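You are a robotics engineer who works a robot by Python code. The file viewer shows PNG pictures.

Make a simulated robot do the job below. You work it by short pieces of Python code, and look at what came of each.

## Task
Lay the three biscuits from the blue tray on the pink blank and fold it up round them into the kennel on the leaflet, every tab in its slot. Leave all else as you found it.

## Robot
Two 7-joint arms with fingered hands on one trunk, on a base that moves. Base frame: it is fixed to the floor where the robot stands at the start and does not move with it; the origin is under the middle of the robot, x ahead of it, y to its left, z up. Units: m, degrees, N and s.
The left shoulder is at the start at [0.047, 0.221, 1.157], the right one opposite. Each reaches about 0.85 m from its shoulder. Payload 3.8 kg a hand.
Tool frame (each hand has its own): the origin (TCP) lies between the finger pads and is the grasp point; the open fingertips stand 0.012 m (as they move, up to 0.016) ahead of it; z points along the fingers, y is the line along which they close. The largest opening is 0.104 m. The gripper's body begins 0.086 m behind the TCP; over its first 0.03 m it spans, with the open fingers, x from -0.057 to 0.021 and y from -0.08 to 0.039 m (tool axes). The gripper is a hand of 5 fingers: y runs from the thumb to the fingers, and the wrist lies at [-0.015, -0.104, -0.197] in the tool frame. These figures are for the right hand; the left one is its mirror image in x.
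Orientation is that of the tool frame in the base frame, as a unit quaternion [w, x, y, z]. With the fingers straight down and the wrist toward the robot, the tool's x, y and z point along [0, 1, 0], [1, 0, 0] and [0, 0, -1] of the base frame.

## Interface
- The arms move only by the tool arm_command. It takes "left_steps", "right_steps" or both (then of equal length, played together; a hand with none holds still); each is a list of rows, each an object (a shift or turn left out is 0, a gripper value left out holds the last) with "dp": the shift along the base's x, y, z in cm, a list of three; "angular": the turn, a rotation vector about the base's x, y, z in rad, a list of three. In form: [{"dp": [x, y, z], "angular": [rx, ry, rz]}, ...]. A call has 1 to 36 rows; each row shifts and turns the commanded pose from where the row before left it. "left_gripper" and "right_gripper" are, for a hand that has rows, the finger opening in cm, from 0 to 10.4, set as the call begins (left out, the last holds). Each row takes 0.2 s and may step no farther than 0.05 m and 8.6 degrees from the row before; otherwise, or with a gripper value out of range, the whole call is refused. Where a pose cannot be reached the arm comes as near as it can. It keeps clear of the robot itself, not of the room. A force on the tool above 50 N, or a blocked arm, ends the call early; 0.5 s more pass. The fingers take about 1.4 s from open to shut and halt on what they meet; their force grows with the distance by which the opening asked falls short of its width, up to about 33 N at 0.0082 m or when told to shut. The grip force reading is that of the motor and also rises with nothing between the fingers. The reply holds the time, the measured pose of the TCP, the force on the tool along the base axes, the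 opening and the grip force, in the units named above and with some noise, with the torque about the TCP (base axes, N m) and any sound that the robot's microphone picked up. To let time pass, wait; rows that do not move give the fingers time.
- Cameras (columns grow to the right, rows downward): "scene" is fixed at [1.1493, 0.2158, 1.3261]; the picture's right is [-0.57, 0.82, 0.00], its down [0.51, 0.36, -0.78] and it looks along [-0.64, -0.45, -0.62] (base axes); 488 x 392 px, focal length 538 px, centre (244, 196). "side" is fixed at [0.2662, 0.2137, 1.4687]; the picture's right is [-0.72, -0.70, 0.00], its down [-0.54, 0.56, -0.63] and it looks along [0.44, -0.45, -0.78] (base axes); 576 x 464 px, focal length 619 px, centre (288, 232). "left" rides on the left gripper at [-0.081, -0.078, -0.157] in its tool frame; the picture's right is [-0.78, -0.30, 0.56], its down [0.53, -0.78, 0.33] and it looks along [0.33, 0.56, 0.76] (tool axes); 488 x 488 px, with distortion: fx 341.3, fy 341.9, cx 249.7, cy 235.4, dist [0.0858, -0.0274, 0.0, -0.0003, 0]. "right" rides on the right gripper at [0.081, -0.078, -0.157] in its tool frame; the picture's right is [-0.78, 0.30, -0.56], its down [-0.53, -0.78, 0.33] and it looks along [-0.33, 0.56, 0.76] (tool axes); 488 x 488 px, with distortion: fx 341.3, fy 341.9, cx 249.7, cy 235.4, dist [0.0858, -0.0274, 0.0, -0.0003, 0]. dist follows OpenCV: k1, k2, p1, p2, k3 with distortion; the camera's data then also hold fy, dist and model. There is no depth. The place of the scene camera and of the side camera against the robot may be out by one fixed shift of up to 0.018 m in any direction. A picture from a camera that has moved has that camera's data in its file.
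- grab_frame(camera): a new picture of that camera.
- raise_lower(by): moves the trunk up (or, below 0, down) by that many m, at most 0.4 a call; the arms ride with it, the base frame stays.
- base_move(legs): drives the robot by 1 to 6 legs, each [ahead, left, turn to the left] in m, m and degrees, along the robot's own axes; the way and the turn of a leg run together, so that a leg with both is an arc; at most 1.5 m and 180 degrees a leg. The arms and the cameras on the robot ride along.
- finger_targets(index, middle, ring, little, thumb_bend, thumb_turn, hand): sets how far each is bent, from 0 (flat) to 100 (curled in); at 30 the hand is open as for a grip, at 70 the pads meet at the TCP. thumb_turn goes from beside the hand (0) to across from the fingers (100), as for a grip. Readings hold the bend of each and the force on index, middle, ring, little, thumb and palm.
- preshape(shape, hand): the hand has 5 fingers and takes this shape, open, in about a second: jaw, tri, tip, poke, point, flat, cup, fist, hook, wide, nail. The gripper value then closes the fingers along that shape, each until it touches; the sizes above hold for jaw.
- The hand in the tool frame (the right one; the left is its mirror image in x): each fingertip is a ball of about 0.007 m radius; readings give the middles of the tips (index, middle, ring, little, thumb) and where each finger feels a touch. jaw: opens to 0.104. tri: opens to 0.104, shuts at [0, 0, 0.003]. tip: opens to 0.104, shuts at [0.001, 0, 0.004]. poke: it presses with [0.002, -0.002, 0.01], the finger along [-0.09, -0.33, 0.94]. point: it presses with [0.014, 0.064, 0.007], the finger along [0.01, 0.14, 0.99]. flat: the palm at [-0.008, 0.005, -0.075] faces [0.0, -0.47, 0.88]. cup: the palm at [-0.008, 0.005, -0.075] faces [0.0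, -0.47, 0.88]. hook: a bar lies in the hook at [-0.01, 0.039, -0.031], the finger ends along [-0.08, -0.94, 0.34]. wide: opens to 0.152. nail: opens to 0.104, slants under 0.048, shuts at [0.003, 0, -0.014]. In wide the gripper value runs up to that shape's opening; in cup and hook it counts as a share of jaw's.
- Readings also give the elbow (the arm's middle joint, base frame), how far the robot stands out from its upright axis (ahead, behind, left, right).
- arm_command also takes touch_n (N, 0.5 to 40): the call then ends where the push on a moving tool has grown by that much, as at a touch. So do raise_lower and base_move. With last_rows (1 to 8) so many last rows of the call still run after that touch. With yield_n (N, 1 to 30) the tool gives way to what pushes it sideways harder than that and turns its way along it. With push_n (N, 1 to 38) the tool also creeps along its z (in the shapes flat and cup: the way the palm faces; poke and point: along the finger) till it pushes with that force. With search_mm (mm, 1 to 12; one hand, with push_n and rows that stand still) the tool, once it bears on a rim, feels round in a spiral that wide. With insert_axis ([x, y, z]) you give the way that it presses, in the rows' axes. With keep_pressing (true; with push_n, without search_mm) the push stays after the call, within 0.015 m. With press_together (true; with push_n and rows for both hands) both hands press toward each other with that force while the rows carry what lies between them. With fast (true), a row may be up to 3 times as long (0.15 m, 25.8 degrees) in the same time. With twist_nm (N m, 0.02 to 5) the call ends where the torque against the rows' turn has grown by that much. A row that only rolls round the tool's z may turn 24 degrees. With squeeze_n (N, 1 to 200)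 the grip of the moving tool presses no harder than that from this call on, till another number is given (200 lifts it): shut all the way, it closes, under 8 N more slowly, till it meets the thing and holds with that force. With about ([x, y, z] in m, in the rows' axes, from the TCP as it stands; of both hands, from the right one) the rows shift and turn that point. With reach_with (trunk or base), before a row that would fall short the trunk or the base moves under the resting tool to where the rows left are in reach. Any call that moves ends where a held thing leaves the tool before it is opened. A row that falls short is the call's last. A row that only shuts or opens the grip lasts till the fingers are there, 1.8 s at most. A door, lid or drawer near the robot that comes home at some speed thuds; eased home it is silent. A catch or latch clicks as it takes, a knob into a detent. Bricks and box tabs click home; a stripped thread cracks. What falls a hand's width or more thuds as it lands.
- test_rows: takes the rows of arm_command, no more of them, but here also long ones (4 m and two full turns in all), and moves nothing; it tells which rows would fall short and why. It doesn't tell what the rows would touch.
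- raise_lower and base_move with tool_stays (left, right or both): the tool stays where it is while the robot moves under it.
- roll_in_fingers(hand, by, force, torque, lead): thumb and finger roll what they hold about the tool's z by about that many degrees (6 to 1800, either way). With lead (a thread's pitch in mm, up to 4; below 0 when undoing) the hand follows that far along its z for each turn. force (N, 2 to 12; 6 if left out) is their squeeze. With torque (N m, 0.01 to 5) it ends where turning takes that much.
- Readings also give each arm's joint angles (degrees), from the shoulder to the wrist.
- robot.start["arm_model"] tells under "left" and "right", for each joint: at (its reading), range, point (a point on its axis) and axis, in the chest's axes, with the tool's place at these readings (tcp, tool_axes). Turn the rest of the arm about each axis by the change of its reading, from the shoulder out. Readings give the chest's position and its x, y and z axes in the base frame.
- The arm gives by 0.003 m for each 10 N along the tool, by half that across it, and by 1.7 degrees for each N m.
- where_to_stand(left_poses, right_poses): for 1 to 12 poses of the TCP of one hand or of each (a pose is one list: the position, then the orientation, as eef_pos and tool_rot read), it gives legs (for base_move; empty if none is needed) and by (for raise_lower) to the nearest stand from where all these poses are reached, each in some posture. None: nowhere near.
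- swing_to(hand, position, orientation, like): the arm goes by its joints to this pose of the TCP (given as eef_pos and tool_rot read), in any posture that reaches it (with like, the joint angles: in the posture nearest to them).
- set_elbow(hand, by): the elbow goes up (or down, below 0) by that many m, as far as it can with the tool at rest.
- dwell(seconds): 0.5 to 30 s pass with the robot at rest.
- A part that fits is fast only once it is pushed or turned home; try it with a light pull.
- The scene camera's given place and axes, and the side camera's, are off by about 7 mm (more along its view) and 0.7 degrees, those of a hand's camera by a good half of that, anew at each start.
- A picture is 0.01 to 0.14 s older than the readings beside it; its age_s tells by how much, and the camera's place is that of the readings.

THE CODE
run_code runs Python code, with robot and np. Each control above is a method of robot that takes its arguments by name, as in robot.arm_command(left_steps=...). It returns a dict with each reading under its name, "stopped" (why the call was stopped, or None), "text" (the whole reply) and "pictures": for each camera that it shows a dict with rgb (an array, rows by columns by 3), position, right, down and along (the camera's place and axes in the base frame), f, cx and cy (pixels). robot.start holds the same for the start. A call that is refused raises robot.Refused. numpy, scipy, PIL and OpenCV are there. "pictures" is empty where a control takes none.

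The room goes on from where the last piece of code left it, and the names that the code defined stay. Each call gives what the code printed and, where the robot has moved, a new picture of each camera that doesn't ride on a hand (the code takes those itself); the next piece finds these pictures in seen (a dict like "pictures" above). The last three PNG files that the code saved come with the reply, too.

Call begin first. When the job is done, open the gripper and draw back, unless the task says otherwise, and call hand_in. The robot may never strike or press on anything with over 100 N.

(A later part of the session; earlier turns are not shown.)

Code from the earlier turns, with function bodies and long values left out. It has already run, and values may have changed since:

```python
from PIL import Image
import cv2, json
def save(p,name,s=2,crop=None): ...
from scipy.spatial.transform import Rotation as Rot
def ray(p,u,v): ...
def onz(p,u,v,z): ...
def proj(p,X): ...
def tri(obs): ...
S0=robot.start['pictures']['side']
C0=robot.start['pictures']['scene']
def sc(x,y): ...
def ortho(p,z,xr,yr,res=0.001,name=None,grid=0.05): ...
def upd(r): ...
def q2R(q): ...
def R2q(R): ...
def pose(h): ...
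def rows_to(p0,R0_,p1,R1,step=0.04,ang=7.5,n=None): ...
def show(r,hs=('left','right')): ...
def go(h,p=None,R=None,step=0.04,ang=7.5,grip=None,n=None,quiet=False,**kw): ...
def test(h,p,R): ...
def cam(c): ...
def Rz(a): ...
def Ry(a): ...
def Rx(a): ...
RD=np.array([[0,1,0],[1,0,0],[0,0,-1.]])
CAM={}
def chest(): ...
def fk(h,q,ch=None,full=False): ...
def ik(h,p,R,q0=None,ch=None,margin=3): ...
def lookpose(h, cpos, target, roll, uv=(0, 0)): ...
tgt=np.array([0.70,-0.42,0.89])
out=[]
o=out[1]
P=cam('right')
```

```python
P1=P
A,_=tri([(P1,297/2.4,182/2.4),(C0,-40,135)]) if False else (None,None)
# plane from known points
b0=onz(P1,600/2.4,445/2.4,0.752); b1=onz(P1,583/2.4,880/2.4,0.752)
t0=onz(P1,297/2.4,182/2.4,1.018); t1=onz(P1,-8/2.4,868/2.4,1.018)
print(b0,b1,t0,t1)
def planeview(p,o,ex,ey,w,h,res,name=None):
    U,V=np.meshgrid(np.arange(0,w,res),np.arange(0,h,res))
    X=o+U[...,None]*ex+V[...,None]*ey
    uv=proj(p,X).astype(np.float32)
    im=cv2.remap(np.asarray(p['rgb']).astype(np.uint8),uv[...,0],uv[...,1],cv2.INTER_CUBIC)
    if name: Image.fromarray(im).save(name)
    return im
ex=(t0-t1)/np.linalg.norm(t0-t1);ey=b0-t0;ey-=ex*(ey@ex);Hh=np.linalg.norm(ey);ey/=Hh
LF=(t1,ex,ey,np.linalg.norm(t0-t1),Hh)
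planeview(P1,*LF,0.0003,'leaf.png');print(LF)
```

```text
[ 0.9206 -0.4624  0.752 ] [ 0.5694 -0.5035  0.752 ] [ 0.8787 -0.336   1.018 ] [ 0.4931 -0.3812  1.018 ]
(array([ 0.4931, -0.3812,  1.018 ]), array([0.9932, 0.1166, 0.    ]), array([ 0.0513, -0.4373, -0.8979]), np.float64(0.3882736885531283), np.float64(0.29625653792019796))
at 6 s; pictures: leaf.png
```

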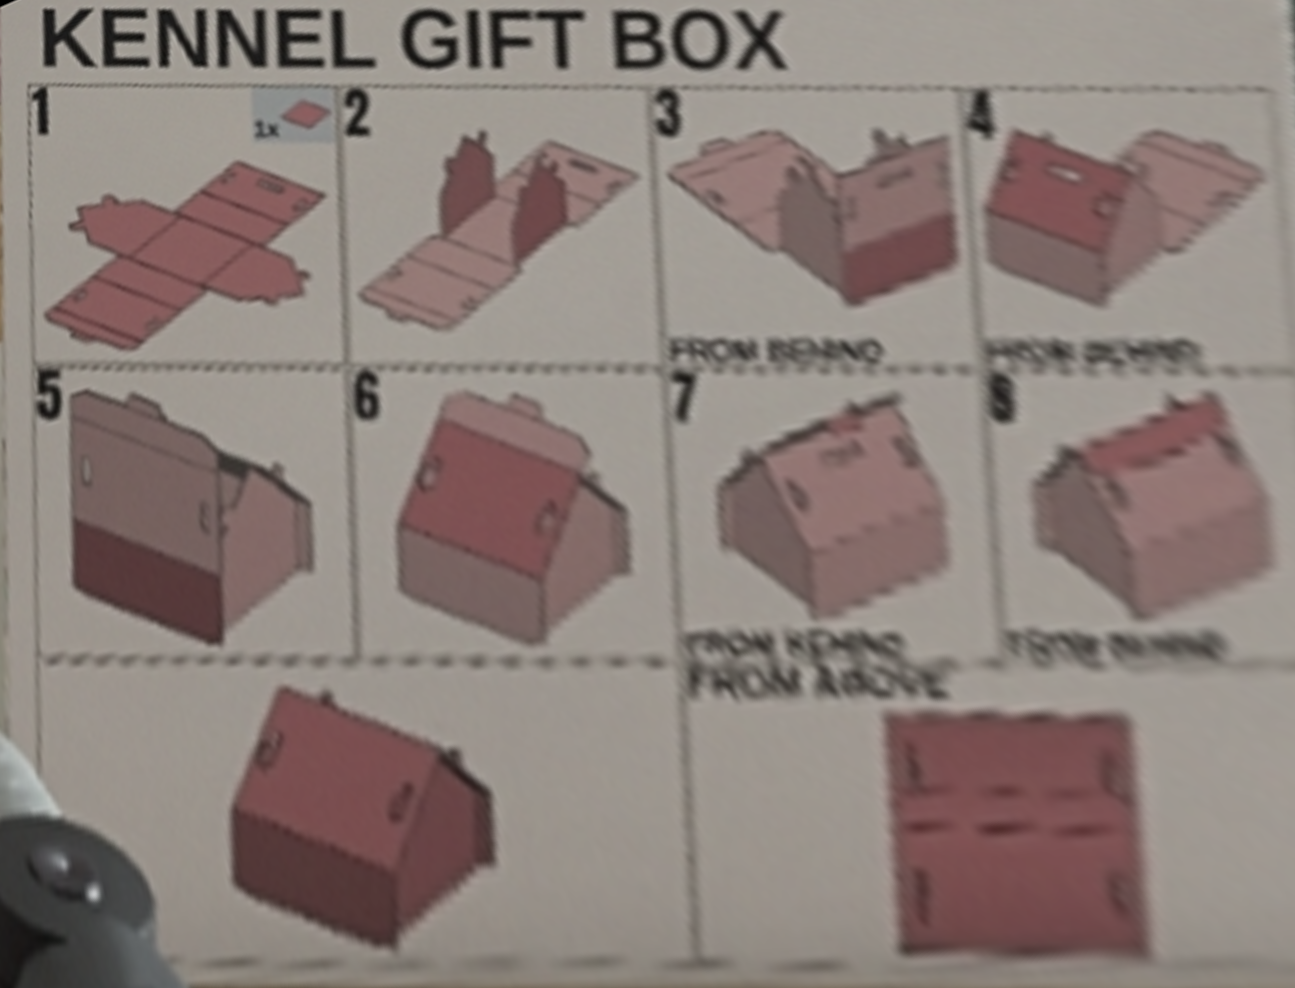

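```python
def ps(p,R): return [float(x) for x in p]+R2q(R)
for poses in ([ps([0.99,-0.22,0.77],RD)],[ps([1.0,-0.39,0.77],RD)],[ps([0.99,-0.22,0.77],RD),ps([1.0,-0.39,0.77],RD),ps([0.65,-0.13,0.77],RD)],[ps([1.0,-0.39,0.77],Ry(-25)@RD)]):
    r=robot.where_to_stand(right_poses=poses);print(r['text'])
tg2=LF[0]+LF[1]*0.30+LF[2]*0.16
print(tg2)
res=[]
for cp in ([0.62,-0.62,1.1],[0.6,-0.66,1.08],[0.65,-0.62,1.1],[0.58,-0.65,1.12],[0.7,-0.6,1.1]):
  for roll in range(-180,180,30):
   for uv in [(-0.3,-0.3),(-0.4,0.0),(0,-0.4)]:
    p,R=lookpose('right',np.array(cp),tg2,roll,uv)
    q,e1,e2=ik('right',p,R,margin=2)
    if e1<0.003 and e2<1:
        nl=np.cross(LF[2],LF[1]);nl*=np.sign(nl[2])
        res.append((cp,roll,uv,p,R,q));print(cp,roll,uv,p,R[:,2],q.round(0),'clear',(p-LF[0])@nl)
```

```text
legs: [[0.3, 0.225, 0.0], [0.0, 0.0, 15.0]]
by: -0.2
legs: [[0.225, -0.375, 0.0], [0.0, 0.0, 15.0]]
by: -0.2
legs: [[0.225, -0.375, 0.0], [0.0, 0.0, 30.0]]
by: -0.2
legs: [[0.15, -0.225, 0.0], [0.0, 0.0, 15.0]]
by: -0.2
[ 0.7992 -0.4162  0.8743]
[0.62, -0.62, 1.1] -180 (-0.3, -0.3) [ 0.7019 -0.4501  1.0612] [ 0.8739  0.482  -0.0632] [ 82.  39. -10.  28.  73. -90. 143.] clear 0.10226926096768027
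[0.62, -0.62, 1.1] -180 (-0.4, 0.0) [ 0.6715 -0.4551  1.0149] [ 0.7804  0.5322 -0.3282] [ 86.  38. -17.  23.  64. -97. 139.] clear 0.08321195820248267
[0.62, -0.62, 1.1] 120 (-0.3, -0.3) [ 0.628  -0.4593  0.9942] [ 0.3953  0.9172 -0.0504] [ 69.  45.  -9.  32.  81. -93.  77.] clear 0.07326588108026372
[0.62, -0.62, 1.1] 120 (-0.4, 0.0) [ 0.6417 -0.4957  0.9545] [ 0.4915  0.8176 -0.2999] [ 65.  47. -11.  39.  70. -83.  79.] clear 0.08971314713263552
[0.62, -0.62, 1.1] 120 (0, -0.4) [ 0.6573 -0.4423  1.0358] [0.449  0.8646 0.2256] [ 64.  43.  -2.  35.  91. -86.  78.] clear 0.07951961563561677
[0.62, -0.62, 1.1] 150 (-0.3, -0.3) [ 0.659  -0.4438  1.0328] [0.6729 0.7397 0.0098] [ 67.  44.  -7.  42.  81. -92. 116.] clear 0.07967790502571767
[0.62, -0.62, 1.1] 150 (-0.4, 0.0) [ 0.6485 -0.4688  0.9842] [ 0.6626  0.6977 -0.2723] [ 67.  45. -11.  44.  68. -93. 115.] clear 0.07946951718559185
[0.62, -0.62, 1.1] 150 (0, -0.4) [ 0.7017 -0.4492  1.0648] [0.77   0.593  0.2353] [ 62.  41.  -1.  47.  85. -77. 118.] clear 0.10305279140351906
[0.6, -0.66, 1.08] -180 (-0.3, -0.3) [ 0.6777 -0.4847  1.0623] [0.8565 0.5141 0.0449] [ 90.  40.   5.  11.  61. -93. 129.] clear 0.13110752996222244
[0.6, -0.66, 1.08] -180 (-0.4, 0.0) [ 0.6511 -0.4866  1.0135] [ 0.7806  0.5846 -0.221 ] [ 90.  40. -13.  11.  64. -98. 127.] clear 0.1085601251173493
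[0.6, -0.66, 1.08] -180 (0, -0.4) [ 0.7219 -0.511   1.0775] [0.9448 0.276  0.1764] [ 76.  37.  11.  30.  66. -79. 139.] clear 0.16585802182179485
[0.6, -0.66, 1.08] 120 (-0.4, 0.0) [ 0.6273 -0.5227  0.9478] [ 0.4795  0.8567 -0.1902] [ 75.  46. -13.  18.  74. -83.  63.] clear 0.10926565292395392
[0.6, -0.66, 1.08] 120 (0, -0.4) [ 0.6349 -0.4762  1.0344] [0.3971 0.8554 0.3326] [ 77.  44.  -3.  11.  92. -92.  63.] clear 0.10674025351217581
[0.6, -0.66, 1.08] 150 (-0.3, -0.3) [ 0.6368 -0.4773  1.0314] [0.6407 0.7576 0.1245] [ 69.  46.  -6.  32.  86. -95. 105.] clear 0.10664120629873676
[0.6, -0.66, 1.08] 150 (-0.4, 0.0) [ 0.6308 -0.4982  0.9802] [ 0.6526  0.7405 -0.1602] [ 68.  47. -10.  35.  75. -93. 105.] clear 0.10211026016046665
[0.6, -0.66, 1.08] 150 (0, -0.4) [ 0.6772 -0.4841  1.066 ] [0.727  0.5947 0.3432] [ 63.  44.   1.  39.  93. -80. 109.] clear 0.13217335302966884
[0.65, -0.62, 1.1] 150 (-0.3, -0.3) [ 0.6716 -0.443   1.0272] [ 0.604   0.7965 -0.0257] [ 88.  38.  -9.  11.  66. -94.  99.] clear 0.0778667123363479
[0.65, -0.62, 1.1] 150 (-0.4, 0.0) [ 0.6624 -0.4702  0.9796] [ 0.5916  0.7458 -0.3063] [ 89.  38. -25.  11.  65. -90.  97.] clear 0.08018108003102045
[0.65, -0.62, 1.1] 150 (0, -0.4) [ 0.7153 -0.4437  1.0584] [0.7187 0.6656 0.2013] [ 78.  38.  -7.  24.  81. -81. 105.] clear 0.0967362311498138
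[0.58, -0.65, 1.12] -180 (-0.3, -0.3) [ 0.6682 -0.4818  1.0884] [ 0.89    0.4552 -0.0259] [ 75.  39.  11.  40.  62. -99. 147.] clear 0.13898599313366602
[0.58, -0.65, 1.12] -180 (-0.4, 0.0) [ 0.639  -0.4845  1.0412] [ 0.8054  0.516  -0.2916] [  77.   45.  -10.   38.   68. -103.  145.] clear 0.11757288678397904
[0.58, -0.65, 1.12] -180 (0, -0.4) [ 0.7113 -0.5102  1.103 ] [0.9689 0.219  0.1148] [ 69.  40.   4.  46.  69. -78. 153.] clear 0.17524707744754078
[0.58, -0.65, 1.12] 90 (-0.4, 0.0) [ 0.6204 -0.5551  0.9574] [ 0.3508  0.8605 -0.3695] [ 80.  48. -17.  11.  76. -77.  31.] clear 0.14170764192060287
[0.58, -0.65, 1.12] 120 (-0.3, -0.3) [ 0.5959 -0.4866  1.0193] [ 0.4252  0.905  -0.0127] [ 60.  51.  -5.  42.  88. -94.  81.] clear 0.10533828138147282
[0.58, -0.65, 1.12] 120 (-0.4, 0.0) [ 0.6095 -0.5223  0.9789] [ 0.525   0.8096 -0.2625] [ 57.  53.  -6.  47.  76. -86.  82.] clear 0.12080862997282543
[0.58, -0.65, 1.12] 120 (0, -0.4) [ 0.6246 -0.4718  1.0621] [0.4698 0.8427 0.2629] [ 56.  48.   2.  45.  97. -86.  83.] clear 0.11400444096921167
[0.58, -0.65, 1.12] 150 (-0.3, -0.3) [ 0.6263 -0.4733  1.0591] [0.6953 0.717  0.0495] [ 60.  49.  -1.  50.  86. -94. 120.] clear 0.11413506100788615
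[0.58, -0.65, 1.12] 150 (-0.4, 0.0) [ 0.6163 -0.4965  1.0096] [ 0.6914  0.6836 -0.2339] [ 61.  51.  -6.  52.  73. -95. 118.] clear 0.11197469647870406
[0.58, -0.65, 1.12] 150 (0, -0.4) [ 0.6679 -0.481   1.0921] [0.7817 0.5608 0.2729] [ 56.  46.   5.  54.  87. -79. 122.] clear 0.13985850497057203
at 6 s; pictures: scene, side
```

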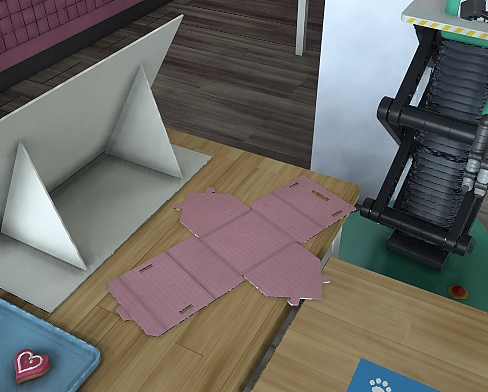

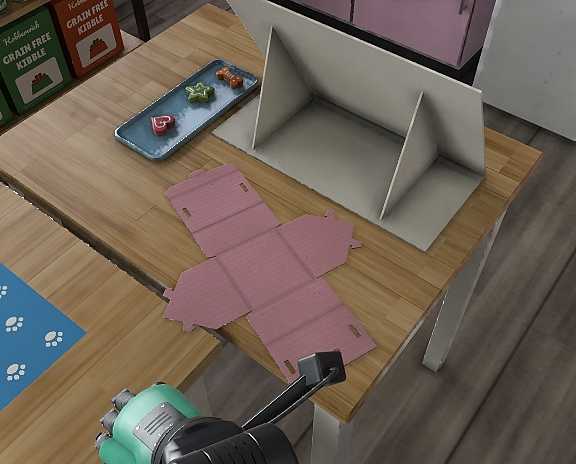

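```python
p,R=lookpose('right',np.array([0.58,-0.65,1.12]),tg2,120,(-0.4,0.0))
r=go('right',[0.56,-0.56,1.06],R)
r=go('right',p,R)
P2=cam('right')
planeview(P2,LF[0]-LF[2]*0.01,LF[1],LF[2],0.42,0.32,0.0003,'leaf.png');save(P2,'r.png',2)
```

```text
right pos [0.5642, -0.5599, 1.0599] F [0.4, 0.6, 0.7] w 0.1038 gf 0.0 ff [0.0, 0.0, 0.0, 0.0, 0.0, 0.1] q [62.3, 60.0, -5.0, 48.4, 78.0, -95.8, 83.5]
right pos [0.6086, -0.5225, 0.9789] F [-0.6, 0.1, 0.2] w 0.1038 gf 0.2 ff [0.1, 0.1, 0.1, 0.0, 0.1, 0.0] q [56.1, 53.7, -7.6, 48.4, 77.6, -84.9, 82.6]
at 10 s; pictures: scene, side, leaf.png, r.png
```

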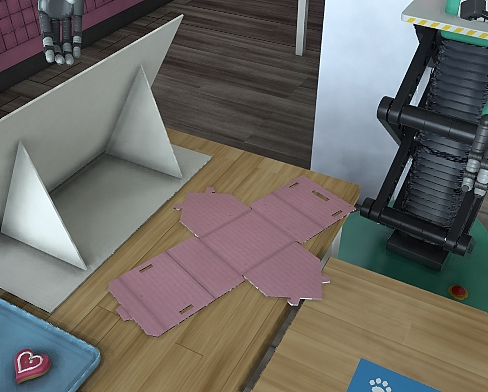

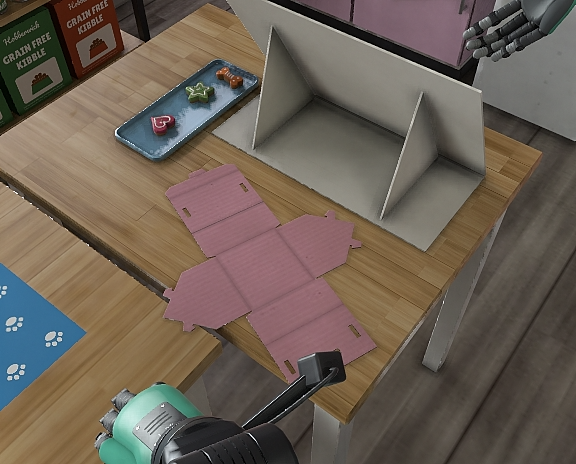

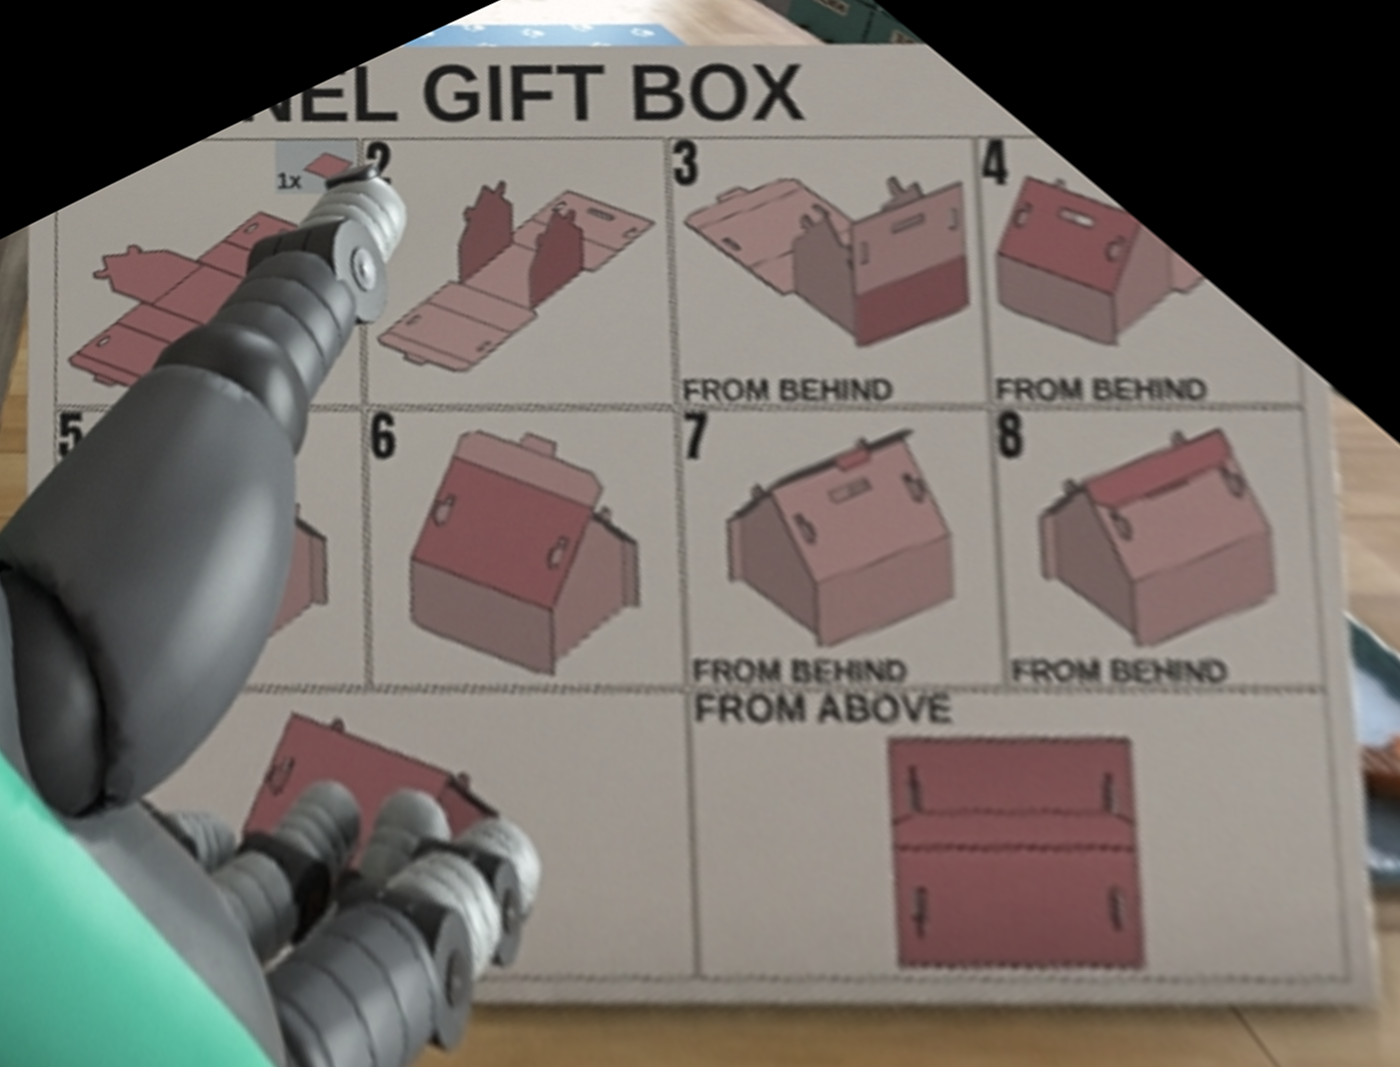

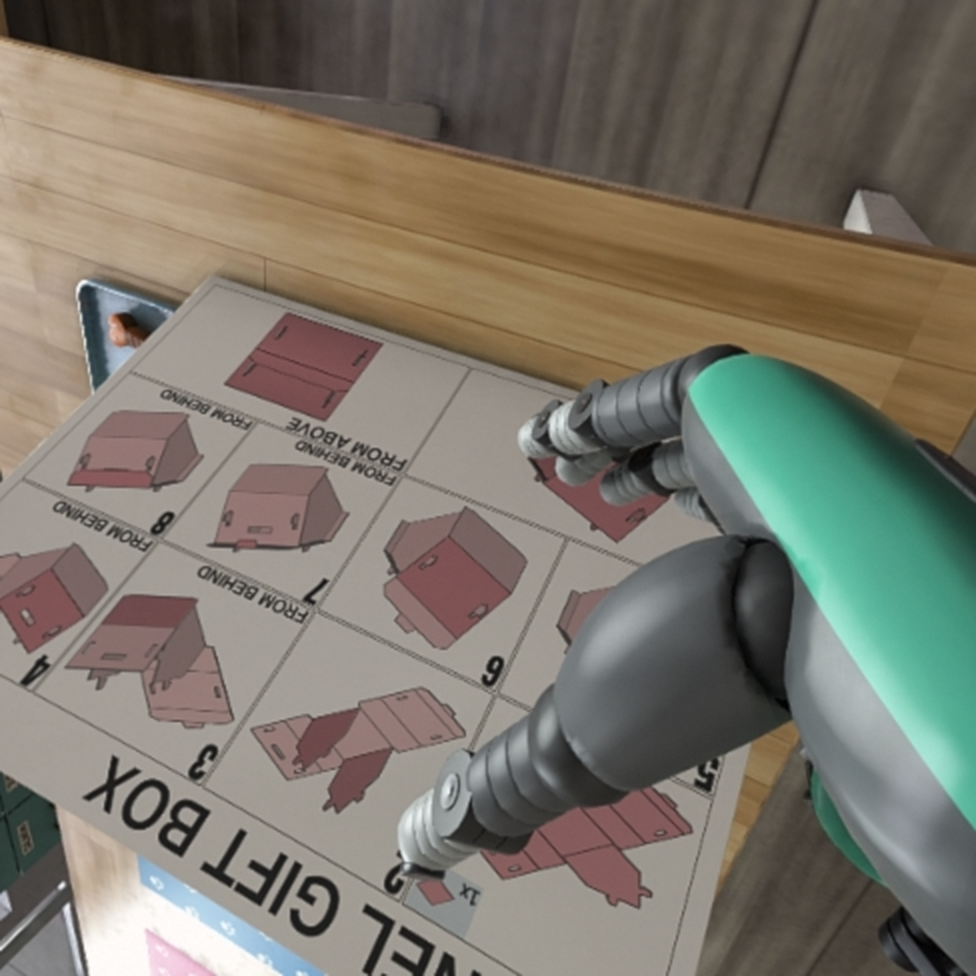

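```python
r=go('right',[0.56,-0.56,1.08])
r=go('right',[0.46,-0.54,1.12],o[5])
r=go('right',[0.48,-0.26,1.10],RD)
r=go('right',[0.50,-0.22,0.96],RD)
P3=cam('right');save(P3,'r.png',2.4)
print(r['chest position'],r['stands out'])
```

```text
right pos [0.5619, -0.5611, 1.0817] F [0.0, 1.4, 0.4] w 0.1038 gf 0.1 ff [0.0, 0.1, 0.0, 0.1, 0.0, 0.1] q [65.2, 60.9, -6.5, 49.0, 77.7, -97.3, 84.8]
right pos [0.4589, -0.5388, 1.118] F [-0.7, 0.4, 0.2] w 0.1038 gf 0.0 ff [0.0, 0.0, 0.0, 0.1, 0.0, 0.0] q [37.6, 67.4, 20.6, 67.7, 94.5, -97.5, 9.8]
right pos [0.4803, -0.2601, 1.0997] F [0.4, 0.1, 0.3] w 0.1038 gf 0.1 ff [0.0, 0.0, 0.0, 0.0, 0.1, 0.1] q [64.6, 58.7, -25.5, 120.4, 63.5, -102.2, 39.9]
right pos [0.4983, -0.2188, 0.9618] F [0.1, 0.3, -0.1] w 0.1038 gf 0.0 ff [0.0, 0.1, 0.1, 0.1, 0.0, 0.0] q [48.4, 56.6, -34.3, 123.4, 46.9, -87.3, 46.1]
[0.0085, 0.0005, 1.162] [0.575, 0.316, 0.342, 0.535]
at 17 s; pictures: scene, side, r.png
```

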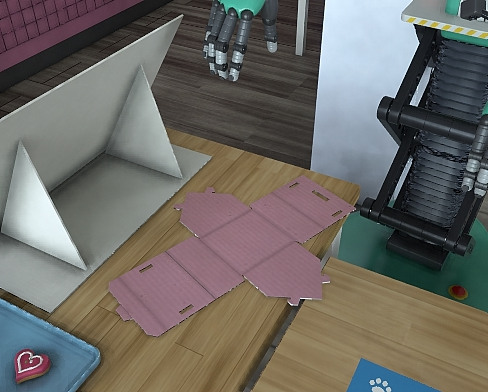

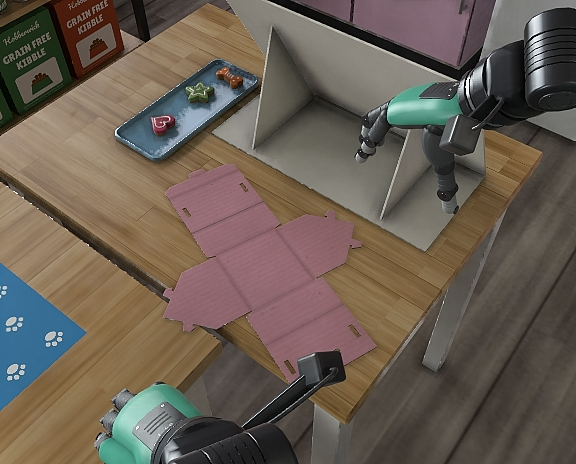

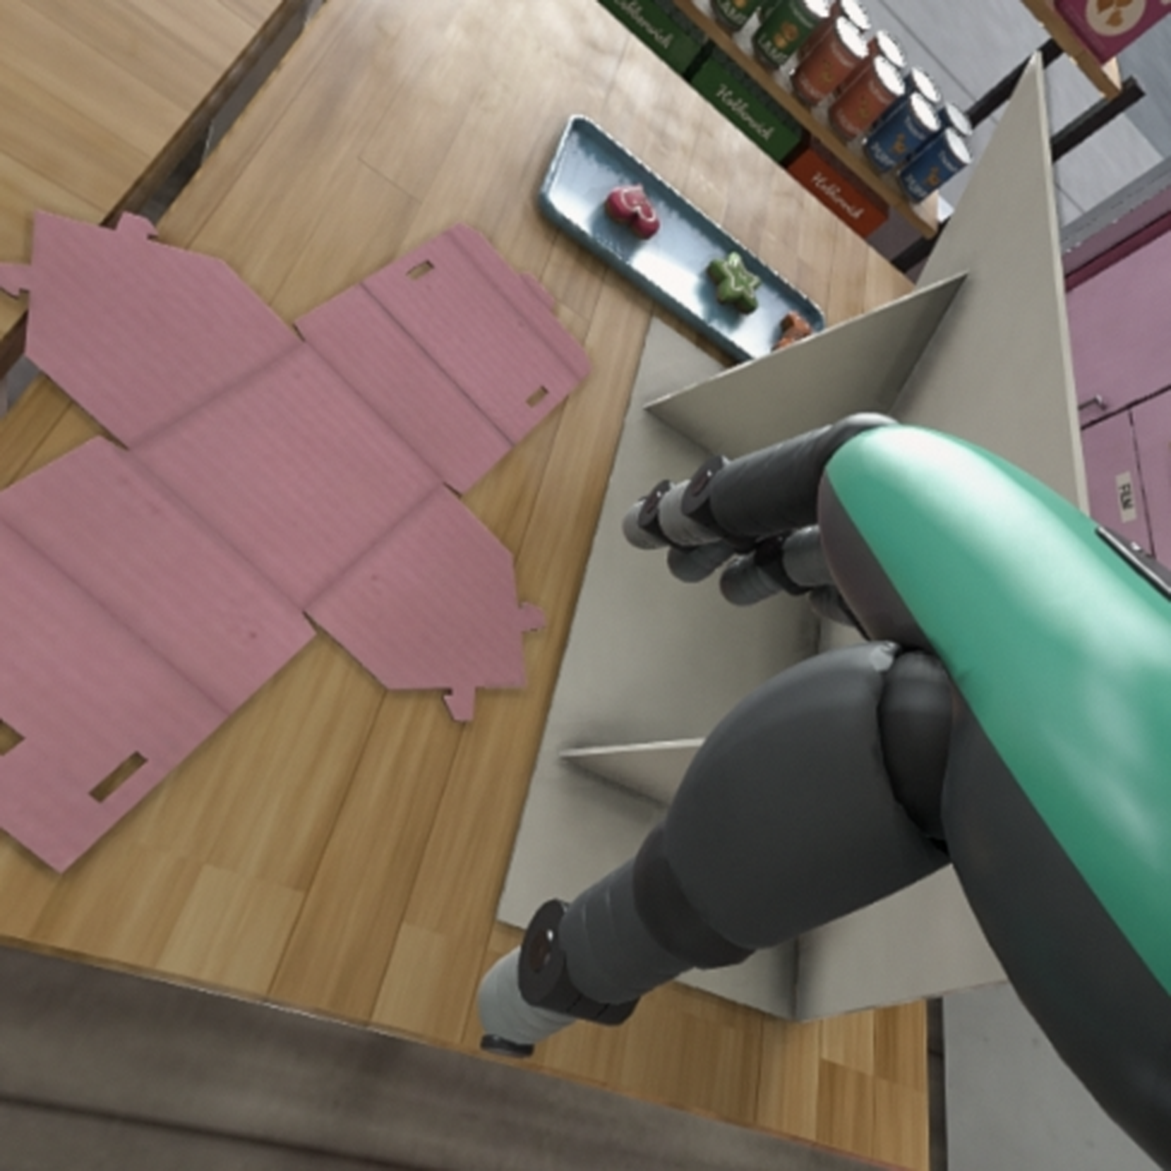

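```python
res=[]
for cp in ([0.40,0.10,1.02],[0.42,0.12,1.05],[0.45,0.2,1.05]):
  for roll in range(-180,180,30):
    p,R=lookpose('left',np.array(cp),[0.3,-0.15,0.2],roll,(0.25,-0.25))
    q,e1,e2=ik('left',p,R,margin=3)
    if e1<0.003 and e2<1:
        ang=np.degrees(Rot.from_matrix(R@RD.T).magnitude())
        res.append((ang,cp,roll,p,R,q))
res.sort(key=lambda t:t[0])
for x in res[:6]: print(round(x[0]),x[1:4],x[4][:,2],x[5].round(0))
```

```text
50 ([0.4, 0.1, 1.02], -60, array([0.3634, 0.1354, 0.8334])) [-0.6995 -0.042  -0.7134] [  28.   29.  -24.  109.   58. -112.   24.]
51 ([0.42, 0.12, 1.05], -60, array([0.3835, 0.1538, 0.8631])) [-0.7055 -0.0268 -0.7082] [  36.   33.  -26.  106.   66. -112.   23.]
52 ([0.4, 0.1, 1.02], -90, array([0.3218, 0.1175, 0.844 ])) [-0.7011 -0.3572 -0.6171] [  20.   32.  -20.  121.   60. -112.   57.]
53 ([0.42, 0.12, 1.05], -90, array([0.3413, 0.1376, 0.8742])) [-0.7184 -0.3402 -0.6068] [  27.   37.  -21.  118.   69. -112.   57.]
54 ([0.45, 0.2, 1.05], -60, array([0.4066, 0.2184, 0.8624])) [-0.7288 -0.0915 -0.6786] [  36.   37.  -19.   96.   71. -112.   11.]
57 ([0.45, 0.2, 1.05], -90, array([0.3651, 0.2027, 0.8762])) [-0.7336 -0.3959 -0.5524] [  26.   41.  -13.  108.   75. -112.   46.]
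at 17 s; pictures: none, as the robot has not moved
```

```python
x=res[4]
r=go('left',x[3]+[0.02,0,0.03],x[4])
P4=cam('left');save(P4,'l.png',2.4)
ortho(P4,0.0,(-0.3,1.0),(-0.9,0.5),0.0015,'o1.png',0.1);
```

```text
left pos [0.4262, 0.2186, 0.8941] F [0.3, 0.0, 0.3] w 0.1034 gf 0.1 ff [0.0, 0.1, 0.0, 0.0, 0.0, 0.0] q [42.5, 35.6, -20.2, 92.1, 71.9, -115.4, 12.3]
at 19 s; pictures: scene, side, l.png, o1.png
```

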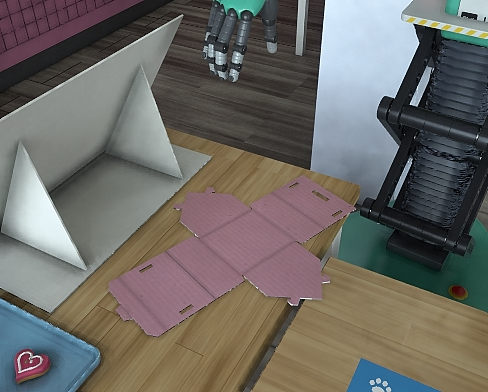

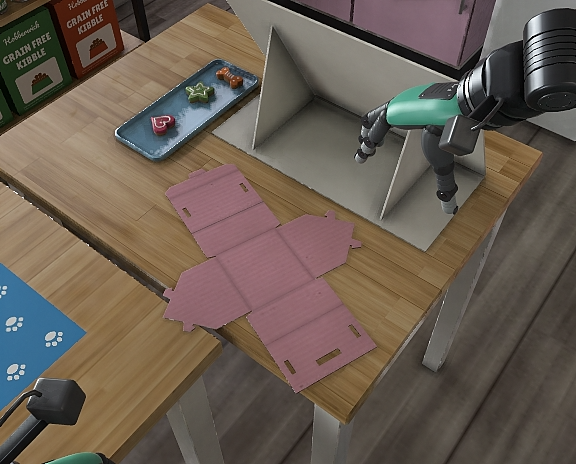

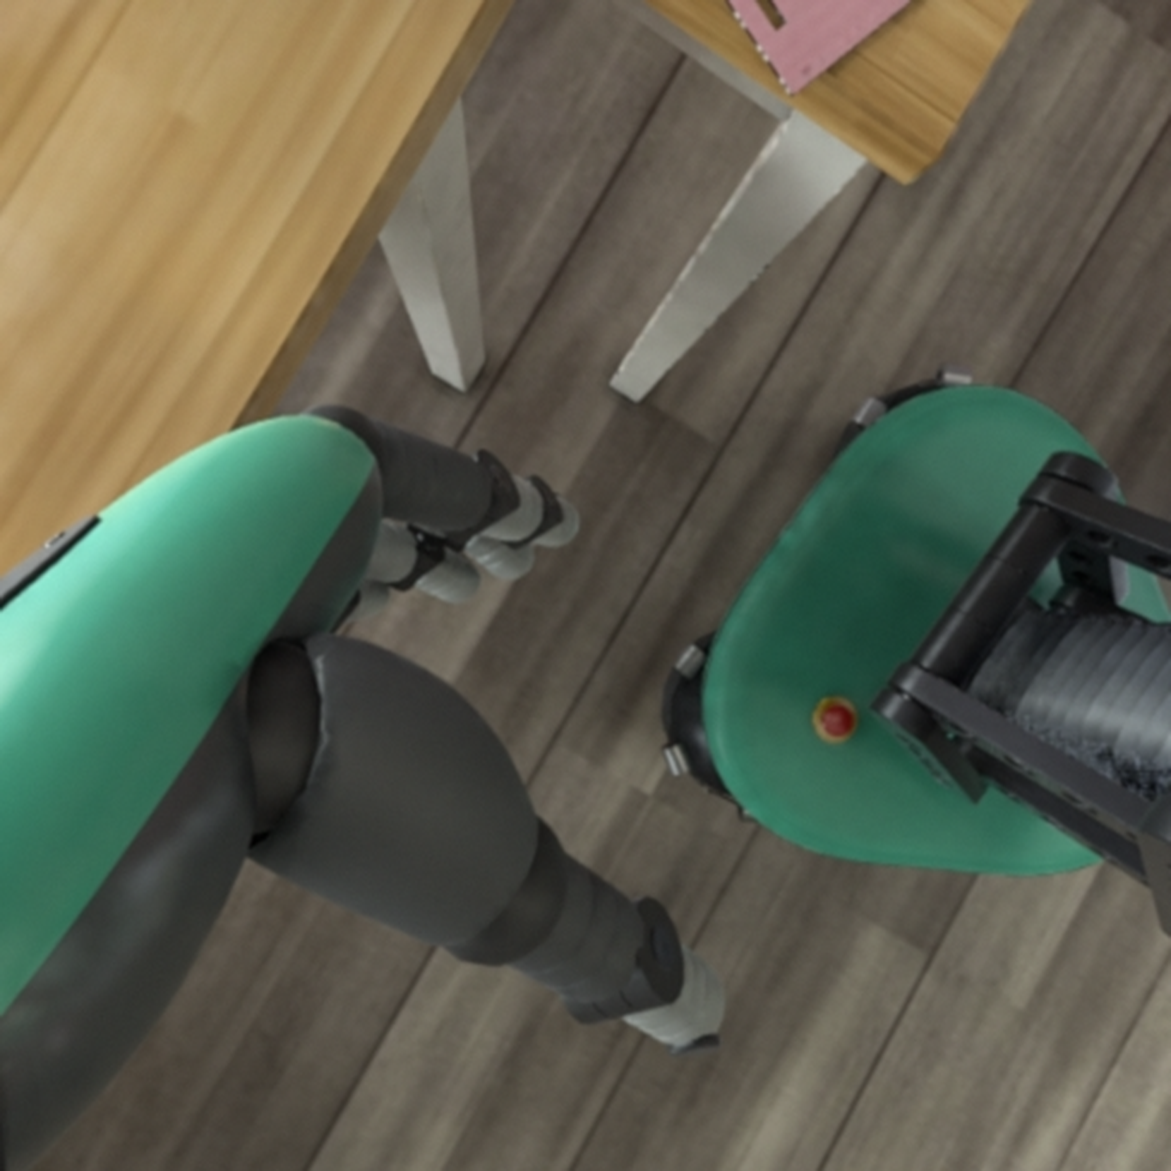

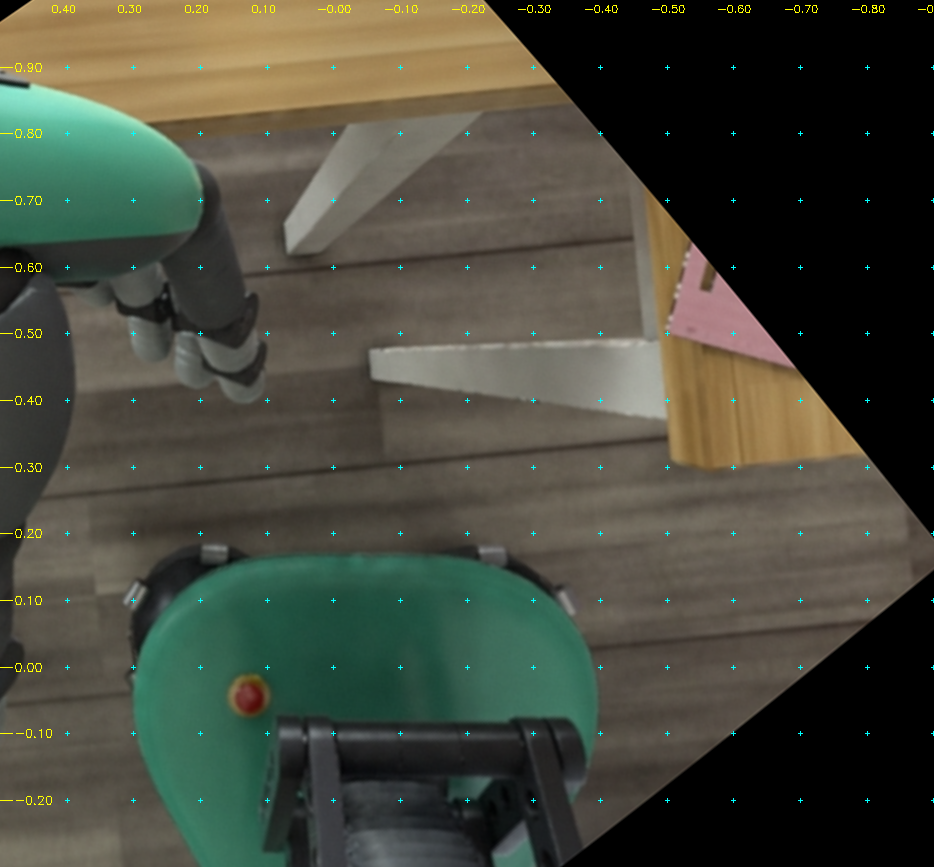

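```python
r=go('left',[0.47,0.18,0.95],RD)
for i in range(2):
    r=upd(robot.raise_lower(by=-0.1,tool_stays='both'));show(r)
    print(r['chest position'],r['chest axes'],r['stands out'],r['trunk travel left (down, up)'],r['robot x, y, heading'])
```

```text
left pos [0.4694, 0.1799, 0.9504] F [-0.6, 0.3, 0.6] w 0.1034 gf 0.0 ff [0.1, 0.1, 0.1, 0.0, 0.0, 0.0] q [42.6, 48.8, -32.5, 129.7, 38.0, -95.1, 49.0]
left pos [0.4684, 0.1799, 0.9506] F [-0.3, 0.0, 0.0] w 0.1034 gf 0.0 ff [0.0, 0.0, 0.0, 0.1, 0.0, 0.1] q [64.5, 44.2, -24.8, 133.9, 51.0, -114.8, 50.3]
right pos [0.4994, -0.2188, 0.9637] F [-1.0, 0.3, -0.6] w 0.1038 gf 0.1 ff [0.0, 0.0, 0.0, 0.0, 0.0, 0.1] q [68.4, 54.0, -26.2, 127.1, 58.5, -105.1, 46.3]
[0.0461, -0.001, 1.0569] [[0.9647, 0.0, -0.2634], [0.0, 1.0, 0.0], [0.2634, 0.0, 0.9647]] [0.576, 0.316, 0.492, 0.529] [-0.134, 0.322] [0.0012, 0.0012, 0.0]
left pos [0.4687, 0.1813, 0.9508] F [-0.1, -0.7, -0.4] w 0.1034 gf 0.1 ff [0.1, 0.0, 0.0, 0.1, 0.0, 0.1] q [116.6, 54.6, -41.8, 128.1, 83.3, -115.2, 63.2]
right pos [0.4993, -0.2191, 0.9632] F [0.2, -0.6, 0.1] w 0.1038 gf 0.0 ff [0.1, 0.0, 0.0, 0.1, 0.0, 0.0] q [112.3, 56.3, -36.9, 121.4, 79.5, -115.2, 52.5]
[0.0984, -0.0001, 0.9349] [[0.8967, 0.0, -0.4426], [0.0, 1.0, 0.0], [0.4426, 0.0, 0.8967]] [0.576, 0.316, 0.524, 0.533] [-0.034, 0.422] [0.0011, 0.0012, 0.0]
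at 26 s; pictures: scene, side
```

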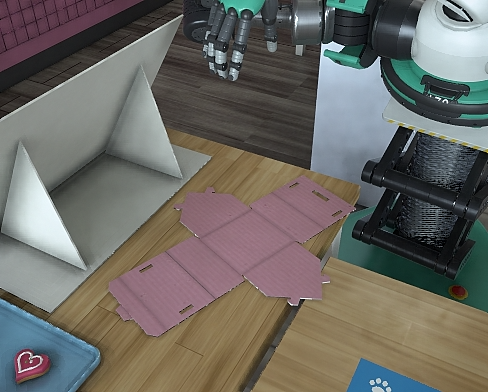

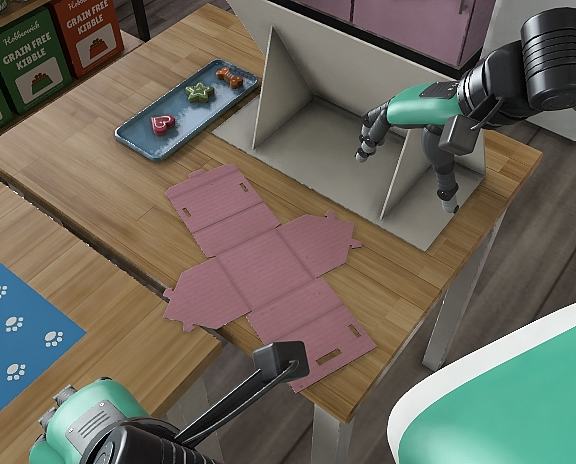

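```python
def ony(p,u,v,y):
    o,d=ray(p,u,v);return o+d*(y-o[1])/d[1]
C1=seen['scene']
for uv in [(440,120),(432,140),(410,190),(400,250),(430,60),(440,100)]: print(uv,ony(C1,*uv,0.0))
for uv in [(395,420),(420,385),(480,345)]: print('head',ony(seen['side'],*uv,0.0))
print(tri([(S0,163,121),(P3,632/2.4,205/2.4),(C0,32,361)]))
print(tri([(S0,200,89),(P3,735/2.4,277/2.4)]))
print(tri([(S0,229,75),(P3,795/2.4,328/2.4),(P2,128/2,330/2)]))
cp0,cR0=chest()
for by in (0.0,0.08):
  ch=(cp0+[0.16,by,0],cR0)
  for name,t in (('heart',[0.985,-0.22,0.765]),('star',[1.0,-0.32,0.765]),('bone',[1.0,-0.39,0.765])):
    for yaw,tilt in ((0,0),(-30,0),(-30,15),(-50,10),(-70,0),(-90,0)):
        R=Rz(yaw)@Ry(-tilt)@RD
        q,e1,e2=ik('right',np.array(t),R,ch=ch);pts=fk('right',q,ch,True)[2]
        print(by,name,yaw,tilt,round(e1,3),q.round(0),pts[3].round(2),pts[5].round(2))
```

```text
(440, 120) [0.1461 0.     0.767 ]
(432, 140) [0.1708 0.     0.7323]
(410, 190) [0.2504 0.     0.6543]
(400, 250) [0.2076 0.     0.4507]
(430, 60) [0.3243 0.     0.9626]
(440, 100) [0.1895 0.     0.8316]
head [0.3463 0.     0.9561]
head [0.3368 0.     1.0386]
head [0.3109 0.     1.1326]
(array([ 0.9805, -0.2183,  0.7599]), array([0.0102, 0.0091, 0.0016]))
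(array([ 1.0218, -0.3285,  0.7446]), array([0.009, 0.009]))
(array([ 1.0002, -0.3857,  0.7568]), array([0.0087, 0.005 , 0.004 ]))
0.0 heart 0 0 0.0 [108.  24. -60.  49.  54. -70.  21.] [ 0.57 -0.32  0.89] [ 0.88 -0.24  0.96]
0.0 heart -30 0 0.0 [112.  18. -67.  45.  42. -79.  54.] [ 0.58 -0.29  0.91] [ 0.89 -0.18  0.96]
0.0 heart -30 15 0.0 [106.  26. -70.  65.  27. -78.  67.] [ 0.57 -0.32  0.88] [ 0.85 -0.16  0.93]
0.0 heart -50 10 0.0 [113.  12. -75.  42.  31. -87.  77.] [ 0.59 -0.26  0.91] [ 0.89 -0.12  0.94]
0.0 heart -70 0 0.017 [117.  -4. -53.  11.  16. -89.  80.] [ 0.58 -0.18  0.94] [ 0.91 -0.13  0.96]
0.0 heart -90 0 0.04 [117.  -4. -57.  11.  21. -98.  98.] [ 0.58 -0.18  0.94] [ 0.91 -0.13  0.96]
0.0 star 0 0 0.0 [111.  24. -54.  30.  56. -65.   1.] [ 0.57 -0.32  0.91] [ 0.9  -0.34  0.96]
0.0 star -30 0 0.0 [113.  21. -65.  32.  45. -71.  40.] [ 0.58 -0.3   0.92] [ 0.9  -0.28  0.96]
0.0 star -30 15 0.0 [105.  33. -66.  59.  30. -69.  57.] [ 0.55 -0.36  0.88] [ 0.86 -0.26  0.93]
0.0 star -50 10 0.0 [113.  19. -72.  37.  32. -78.  68.] [ 0.58 -0.29  0.91] [ 0.9  -0.22  0.94]
0.0 star -70 0 0.023 [117.   5. -56.  11.  21. -83.  74.] [ 0.59 -0.22  0.94] [ 0.92 -0.23  0.96]
0.0 star -90 0 0.045 [116.   4. -52.  11.  15. -92.  91.] [ 0.59 -0.22  0.94] [ 0.92 -0.22  0.96]
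0.0 bone 0 0 0.005 [115.  19. -23.  11.  34. -62. -17.] [ 0.57 -0.31  0.94] [ 0.89 -0.4   0.96]
0.0 bone -30 0 0.0 [118.  17. -62.  11.  47. -63.  26.] [ 0.58 -0.28  0.94] [ 0.9  -0.35  0.96]
0.0 bone -30 15 0.0 [104.  37. -63.  55.  33. -63.  50.] [ 0.54 -0.38  0.88] [ 0.86 -0.33  0.93]
0.0 bone -50 10 0.0 [113.  24. -71.  33.  33. -72.  62.] [ 0.57 -0.31  0.91] [ 0.9  -0.29  0.94]
0.0 bone -70 0 0.026 [116.  11. -51.  11.  18. -79.  68.] [ 0.59 -0.26  0.94] [ 0.91 -0.29  0.96]
0.0 bone -90 0 0.047 [115.   9. -39.  11.   2. -88.  85.] [ 0.59 -0.25  0.94] [ 0.91 -0.28  0.96]
0.08 heart 0 0 0.0 [107.  29. -56.  45.  57. -68.  10.] [ 0.56 -0.26  0.89] [ 0.88 -0.24  0.96]
0.08 heart -30 0 0.0 [111.  26. -65.  45.  43. -76.  46.] [ 0.57 -0.24  0.9 ] [ 0.89 -0.18  0.96]
0.08 heart -30 15 0.0 [104.  34. -66.  66.  29. -73.  60.] [ 0.55 -0.28  0.87] [ 0.85 -0.16  0.93]
0.08 heart -50 10 0.0 [111.  22. -72.  47.  30. -84.  72.] [ 0.57 -0.23  0.9 ] [ 0.89 -0.12  0.94]
0.08 heart -70 0 0.013 [116.   3. -48.  11.  13. -85.  74.] [ 0.59 -0.13  0.94] [ 0.92 -0.13  0.96]
0.08 heart -90 0 0.035 [116.   2. -39.  11.   2. -94.  90.] [ 0.59 -0.13  0.94] [ 0.92 -0.12  0.96]
0.08 star 0 0 0.007 [115.  20. -22.  11.  33. -62. -18.] [ 0.57 -0.23  0.94] [ 0.89 -0.33  0.96]
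0.08 star -30 0 0.002 [117.  18. -60.  11.  46. -62.  24.] [ 0.58 -0.21  0.94] [ 0.9  -0.28  0.96]
0.08 star -30 15 0.0 [104.  38. -63.  54.  34. -62.  48.] [ 0.54 -0.3   0.88] [ 0.86 -0.26  0.93]
0.08 star -50 10 0.0 [113.  24. -71.  32.  33. -71.  61.] [ 0.57 -0.23  0.91] [ 0.9  -0.22  0.94]
0.08 star -70 0 0.027 [116.  12. -51.  11.  17. -78.  68.] [ 0.58 -0.18  0.94] [ 0.91 -0.22  0.96]
0.08 star -90 0 0.048 [115.  10. -38.  11.   1. -88.  84.] [ 0.59 -0.17  0.94] [ 0.91 -0.21  0.95]
0.08 bone 0 0 0.024 [115.  26. -29.  11.  44. -60. -23.] [ 0.56 -0.26  0.94] [ 0.86 -0.39  0.96]
0.08 bone -30 0 0.015 [116.  23. -41.  11.  32. -60.  17.] [ 0.57 -0.24  0.94] [ 0.88 -0.34  0.96]
0.08 bone -30 15 0.0 [103.  38. -53.  44.  33. -57.  36.] [ 0.54 -0.3   0.88] [ 0.86 -0.33  0.93]
0.08 bone -50 10 0.002 [116.  19. -63.  11.  30. -60.  48.] [ 0.58 -0.21  0.93] [ 0.9  -0.29  0.94]
0.08 bone -70 0 0.035 [115.  17. -36.  11.   4. -74.  62.] [ 0.58 -0.21  0.93] [ 0.9  -0.29  0.95]
0.08 bone -90 0 0.055 [115.  15. -35.  11.  -1. -83.  80.] [ 0.58 -0.2   0.93] [ 0.9  -0.27  0.95]
at 26 s; pictures: none, as the robot has not moved
```

```python
r=upd(robot.raise_lower(by=0.2,tool_stays='both'));show(r);print(r['chest position'])
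r=go('left',[0.45,0.25,0.98],RD)
def shot(h):
    r=upd(robot.dwell(seconds=0.5))
    p=cam(h);p['tcp'],p['R']=pose(h);return p
CAL={'left':[],'right':[]}
plan=[([0.52,-0.20,0.90],0,0,0),([0.56,-0.16,0.88],-25,-10,0),([0.58,-0.10,0.88],-55,-15,0),([0.60,-0.18,0.90],0,15,-10),([0.64,-0.20,0.87],20,10,-10),([0.62,-0.05,0.88],-80,0,0),([0.66,-0.16,0.92],-20,20,-15)]
for p,yaw,tilt,roll in plan:
    R=Rz(yaw)@Ry(tilt)@Rx(roll)@RD
    q,e1,e2=ik('right',np.array(p),R);pts=fk('right',q,None,True)[2]
    print(p,round(e1,3),q.round(0),pts[3].round(2),pts[5].round(2))
```

```text
left pos [0.4705, 0.1798, 0.948] F [-0.3, 0.5, 0.1] w 0.1034 gf 0.0 ff [0.1, 0.1, 0.1, 0.1, 0.1, 0.0] q [76.2, 64.5, -68.8, 129.8, 51.0, -79.9, 64.0]
right pos [0.5001, -0.2191, 0.9602] F [0.1, -0.3, 0.3] w 0.1038 gf 0.0 ff [0.1, 0.1, 0.0, 0.0, 0.0, 0.0] q [71.0, 66.3, -60.0, 123.4, 54.5, -77.9, 54.4]
[0.0091, 0.0011, 1.1598]
left pos [0.4512, 0.2497, 0.9806] F [-0.9, -0.2, 0.5] w 0.1034 gf 0.1 ff [0.1, 0.0, 0.1, 0.0, 0.1, 0.0] q [76.2, 80.7, -63.3, 133.4, 61.7, -73.5, 54.7]
[0.52, -0.2, 0.9] 0.0 [ 66.  60. -65. 118.  45. -73.  57.] [ 0.2  -0.46  1.08] [ 0.42 -0.22  1.1 ]
[0.56, -0.16, 0.88] 0.0 [ 67.  42. -72. 109.  21. -91.  85.] [ 0.26 -0.39  1.04] [ 0.43 -0.12  1.06]
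[0.58, -0.1, 0.88] 0.0 [  81.   16.  -87.   83.   28. -112.  114.] [ 0.32 -0.27  1.07] [0.48 0.02 1.04]
[0.6, -0.18, 0.9] 0.0 [ 80.  35. -70.  82.  53. -86.  38.] [ 0.29 -0.36  1.09] [ 0.55 -0.16  1.12]
[0.64, -0.2, 0.87] 0.0 [ 76.  37. -69.  76.  56. -69.  14.] [ 0.29 -0.37  1.07] [ 0.57 -0.21  1.08]
[0.62, -0.05, 0.88] 0.0 [  84.   -8.  -74.   36.   35. -108.  117.] [ 0.33 -0.15  1.09] [0.59 0.05 1.08]
[0.66, -0.16, 0.92] 0.0 [ 89.  10. -71.  39.  50. -91.  39.] [ 0.34 -0.24  1.12] [ 0.64 -0.11  1.14]
at 30 s; pictures: scene, side
```

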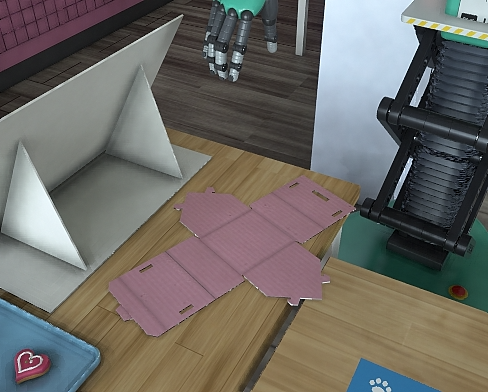

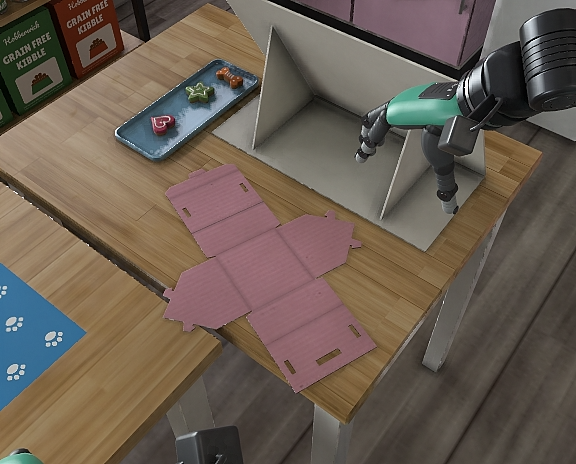

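```python
def sheet(ps_,name,cols=3,s=1.0):
    ims=[np.asarray(p['rgb'] if isinstance(p,dict) else p).astype(np.uint8) for p in ps_]
    while len(ims)%cols: ims.append(np.zeros_like(ims[0]))
    im=np.vstack([np.hstack(ims[i:i+cols]) for i in range(0,len(ims),cols)])
    im=Image.fromarray(im);im.resize((int(im.width*s),int(im.height*s)),Image.LANCZOS).save(name)
plan=[([0.52,-0.20,0.90],0,0,0),([0.54,-0.15,0.87],-25,5,0),([0.56,-0.06,0.88],-55,0,0),([0.60,-0.02,0.88],-80,0,0),([0.66,-0.12,0.92],-20,20,-15),([0.62,-0.18,0.86],15,15,-10),([0.58,-0.18,0.86],0,10,0),([0.52,-0.19,0.84],25,0,-5)]
for p,yaw,tilt,roll in plan:
    R=Rz(yaw)@Ry(tilt)@Rx(roll)@RD
    r=go('right',p,R);CAL['right'].append(shot('right'))
sheet(CAL['right'],'r.png',3)
```

```text
right pos [0.5226, -0.2009, 0.9026] F [-1.0, -0.5, -0.6] w 0.1038 gf 0.1 ff [0.0, 0.1, 0.0, 0.0, 0.1, 0.0] q [66.2, 60.0, -64.0, 117.4, 45.6, -73.4, 56.4]
right pos [0.5384, -0.1474, 0.8698] F [0.5, -0.5, 0.3] w 0.1038 gf 0.0 ff [0.0, 0.0, 0.0, 0.0, 0.1, 0.0] q [66.9, 40.4, -67.4, 105.0, 36.6, -92.7, 80.7]
right pos [0.5593, -0.06, 0.8806] F [0.3, -0.7, -0.7] w 0.1038 gf 0.1 ff [0.0, 0.0, 0.1, 0.0, 0.1, 0.0] q [72.3, 12.9, -70.4, 81.7, 27.8, -113.8, 107.2]
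right pos [0.5998, -0.0224, 0.8801] F [0.7, -0.4, 0.1] w 0.1038 gf 0.1 ff [0.0, 0.0, 0.0, 0.1, 0.1, 0.0] q [83.7, -10.1, -77.5, 37.9, 39.4, -109.7, 122.0]
right pos [0.6611, -0.119, 0.9201] F [0.4, 0.8, 1.0] w 0.1038 gf 0.0 ff [0.1, 0.1, 0.0, 0.1, 0.0, 0.0] q [93.3, 2.8, -80.5, 31.8, 58.8, -88.5, 41.3]
right pos [0.6189, -0.1806, 0.8591] F [-0.5, -0.1, 0.6] w 0.1038 gf 0.1 ff [0.0, 0.1, 0.1, 0.0, 0.0, 0.0] q [81.9, 34.7, -79.8, 75.8, 59.7, -71.5, 23.7]
right pos [0.5805, -0.179, 0.8611] F [-0.8, 0.7, 0.0] w 0.1038 gf 0.1 ff [0.0, 0.0, 0.0, 0.0, 0.0, 0.1] q [76.5, 45.3, -76.0, 92.5, 55.3, -70.7, 48.9]
right pos [0.5183, -0.1898, 0.8382] F [-0.6, 0.6, -0.2] w 0.1038 gf 0.1 ff [0.0, 0.0, 0.0, 0.0, 0.0, 0.0] q [71.6, 62.0, -80.1, 112.8, 49.9, -52.7, 34.0]
at 46 s; pictures: scene, side, r.png
```

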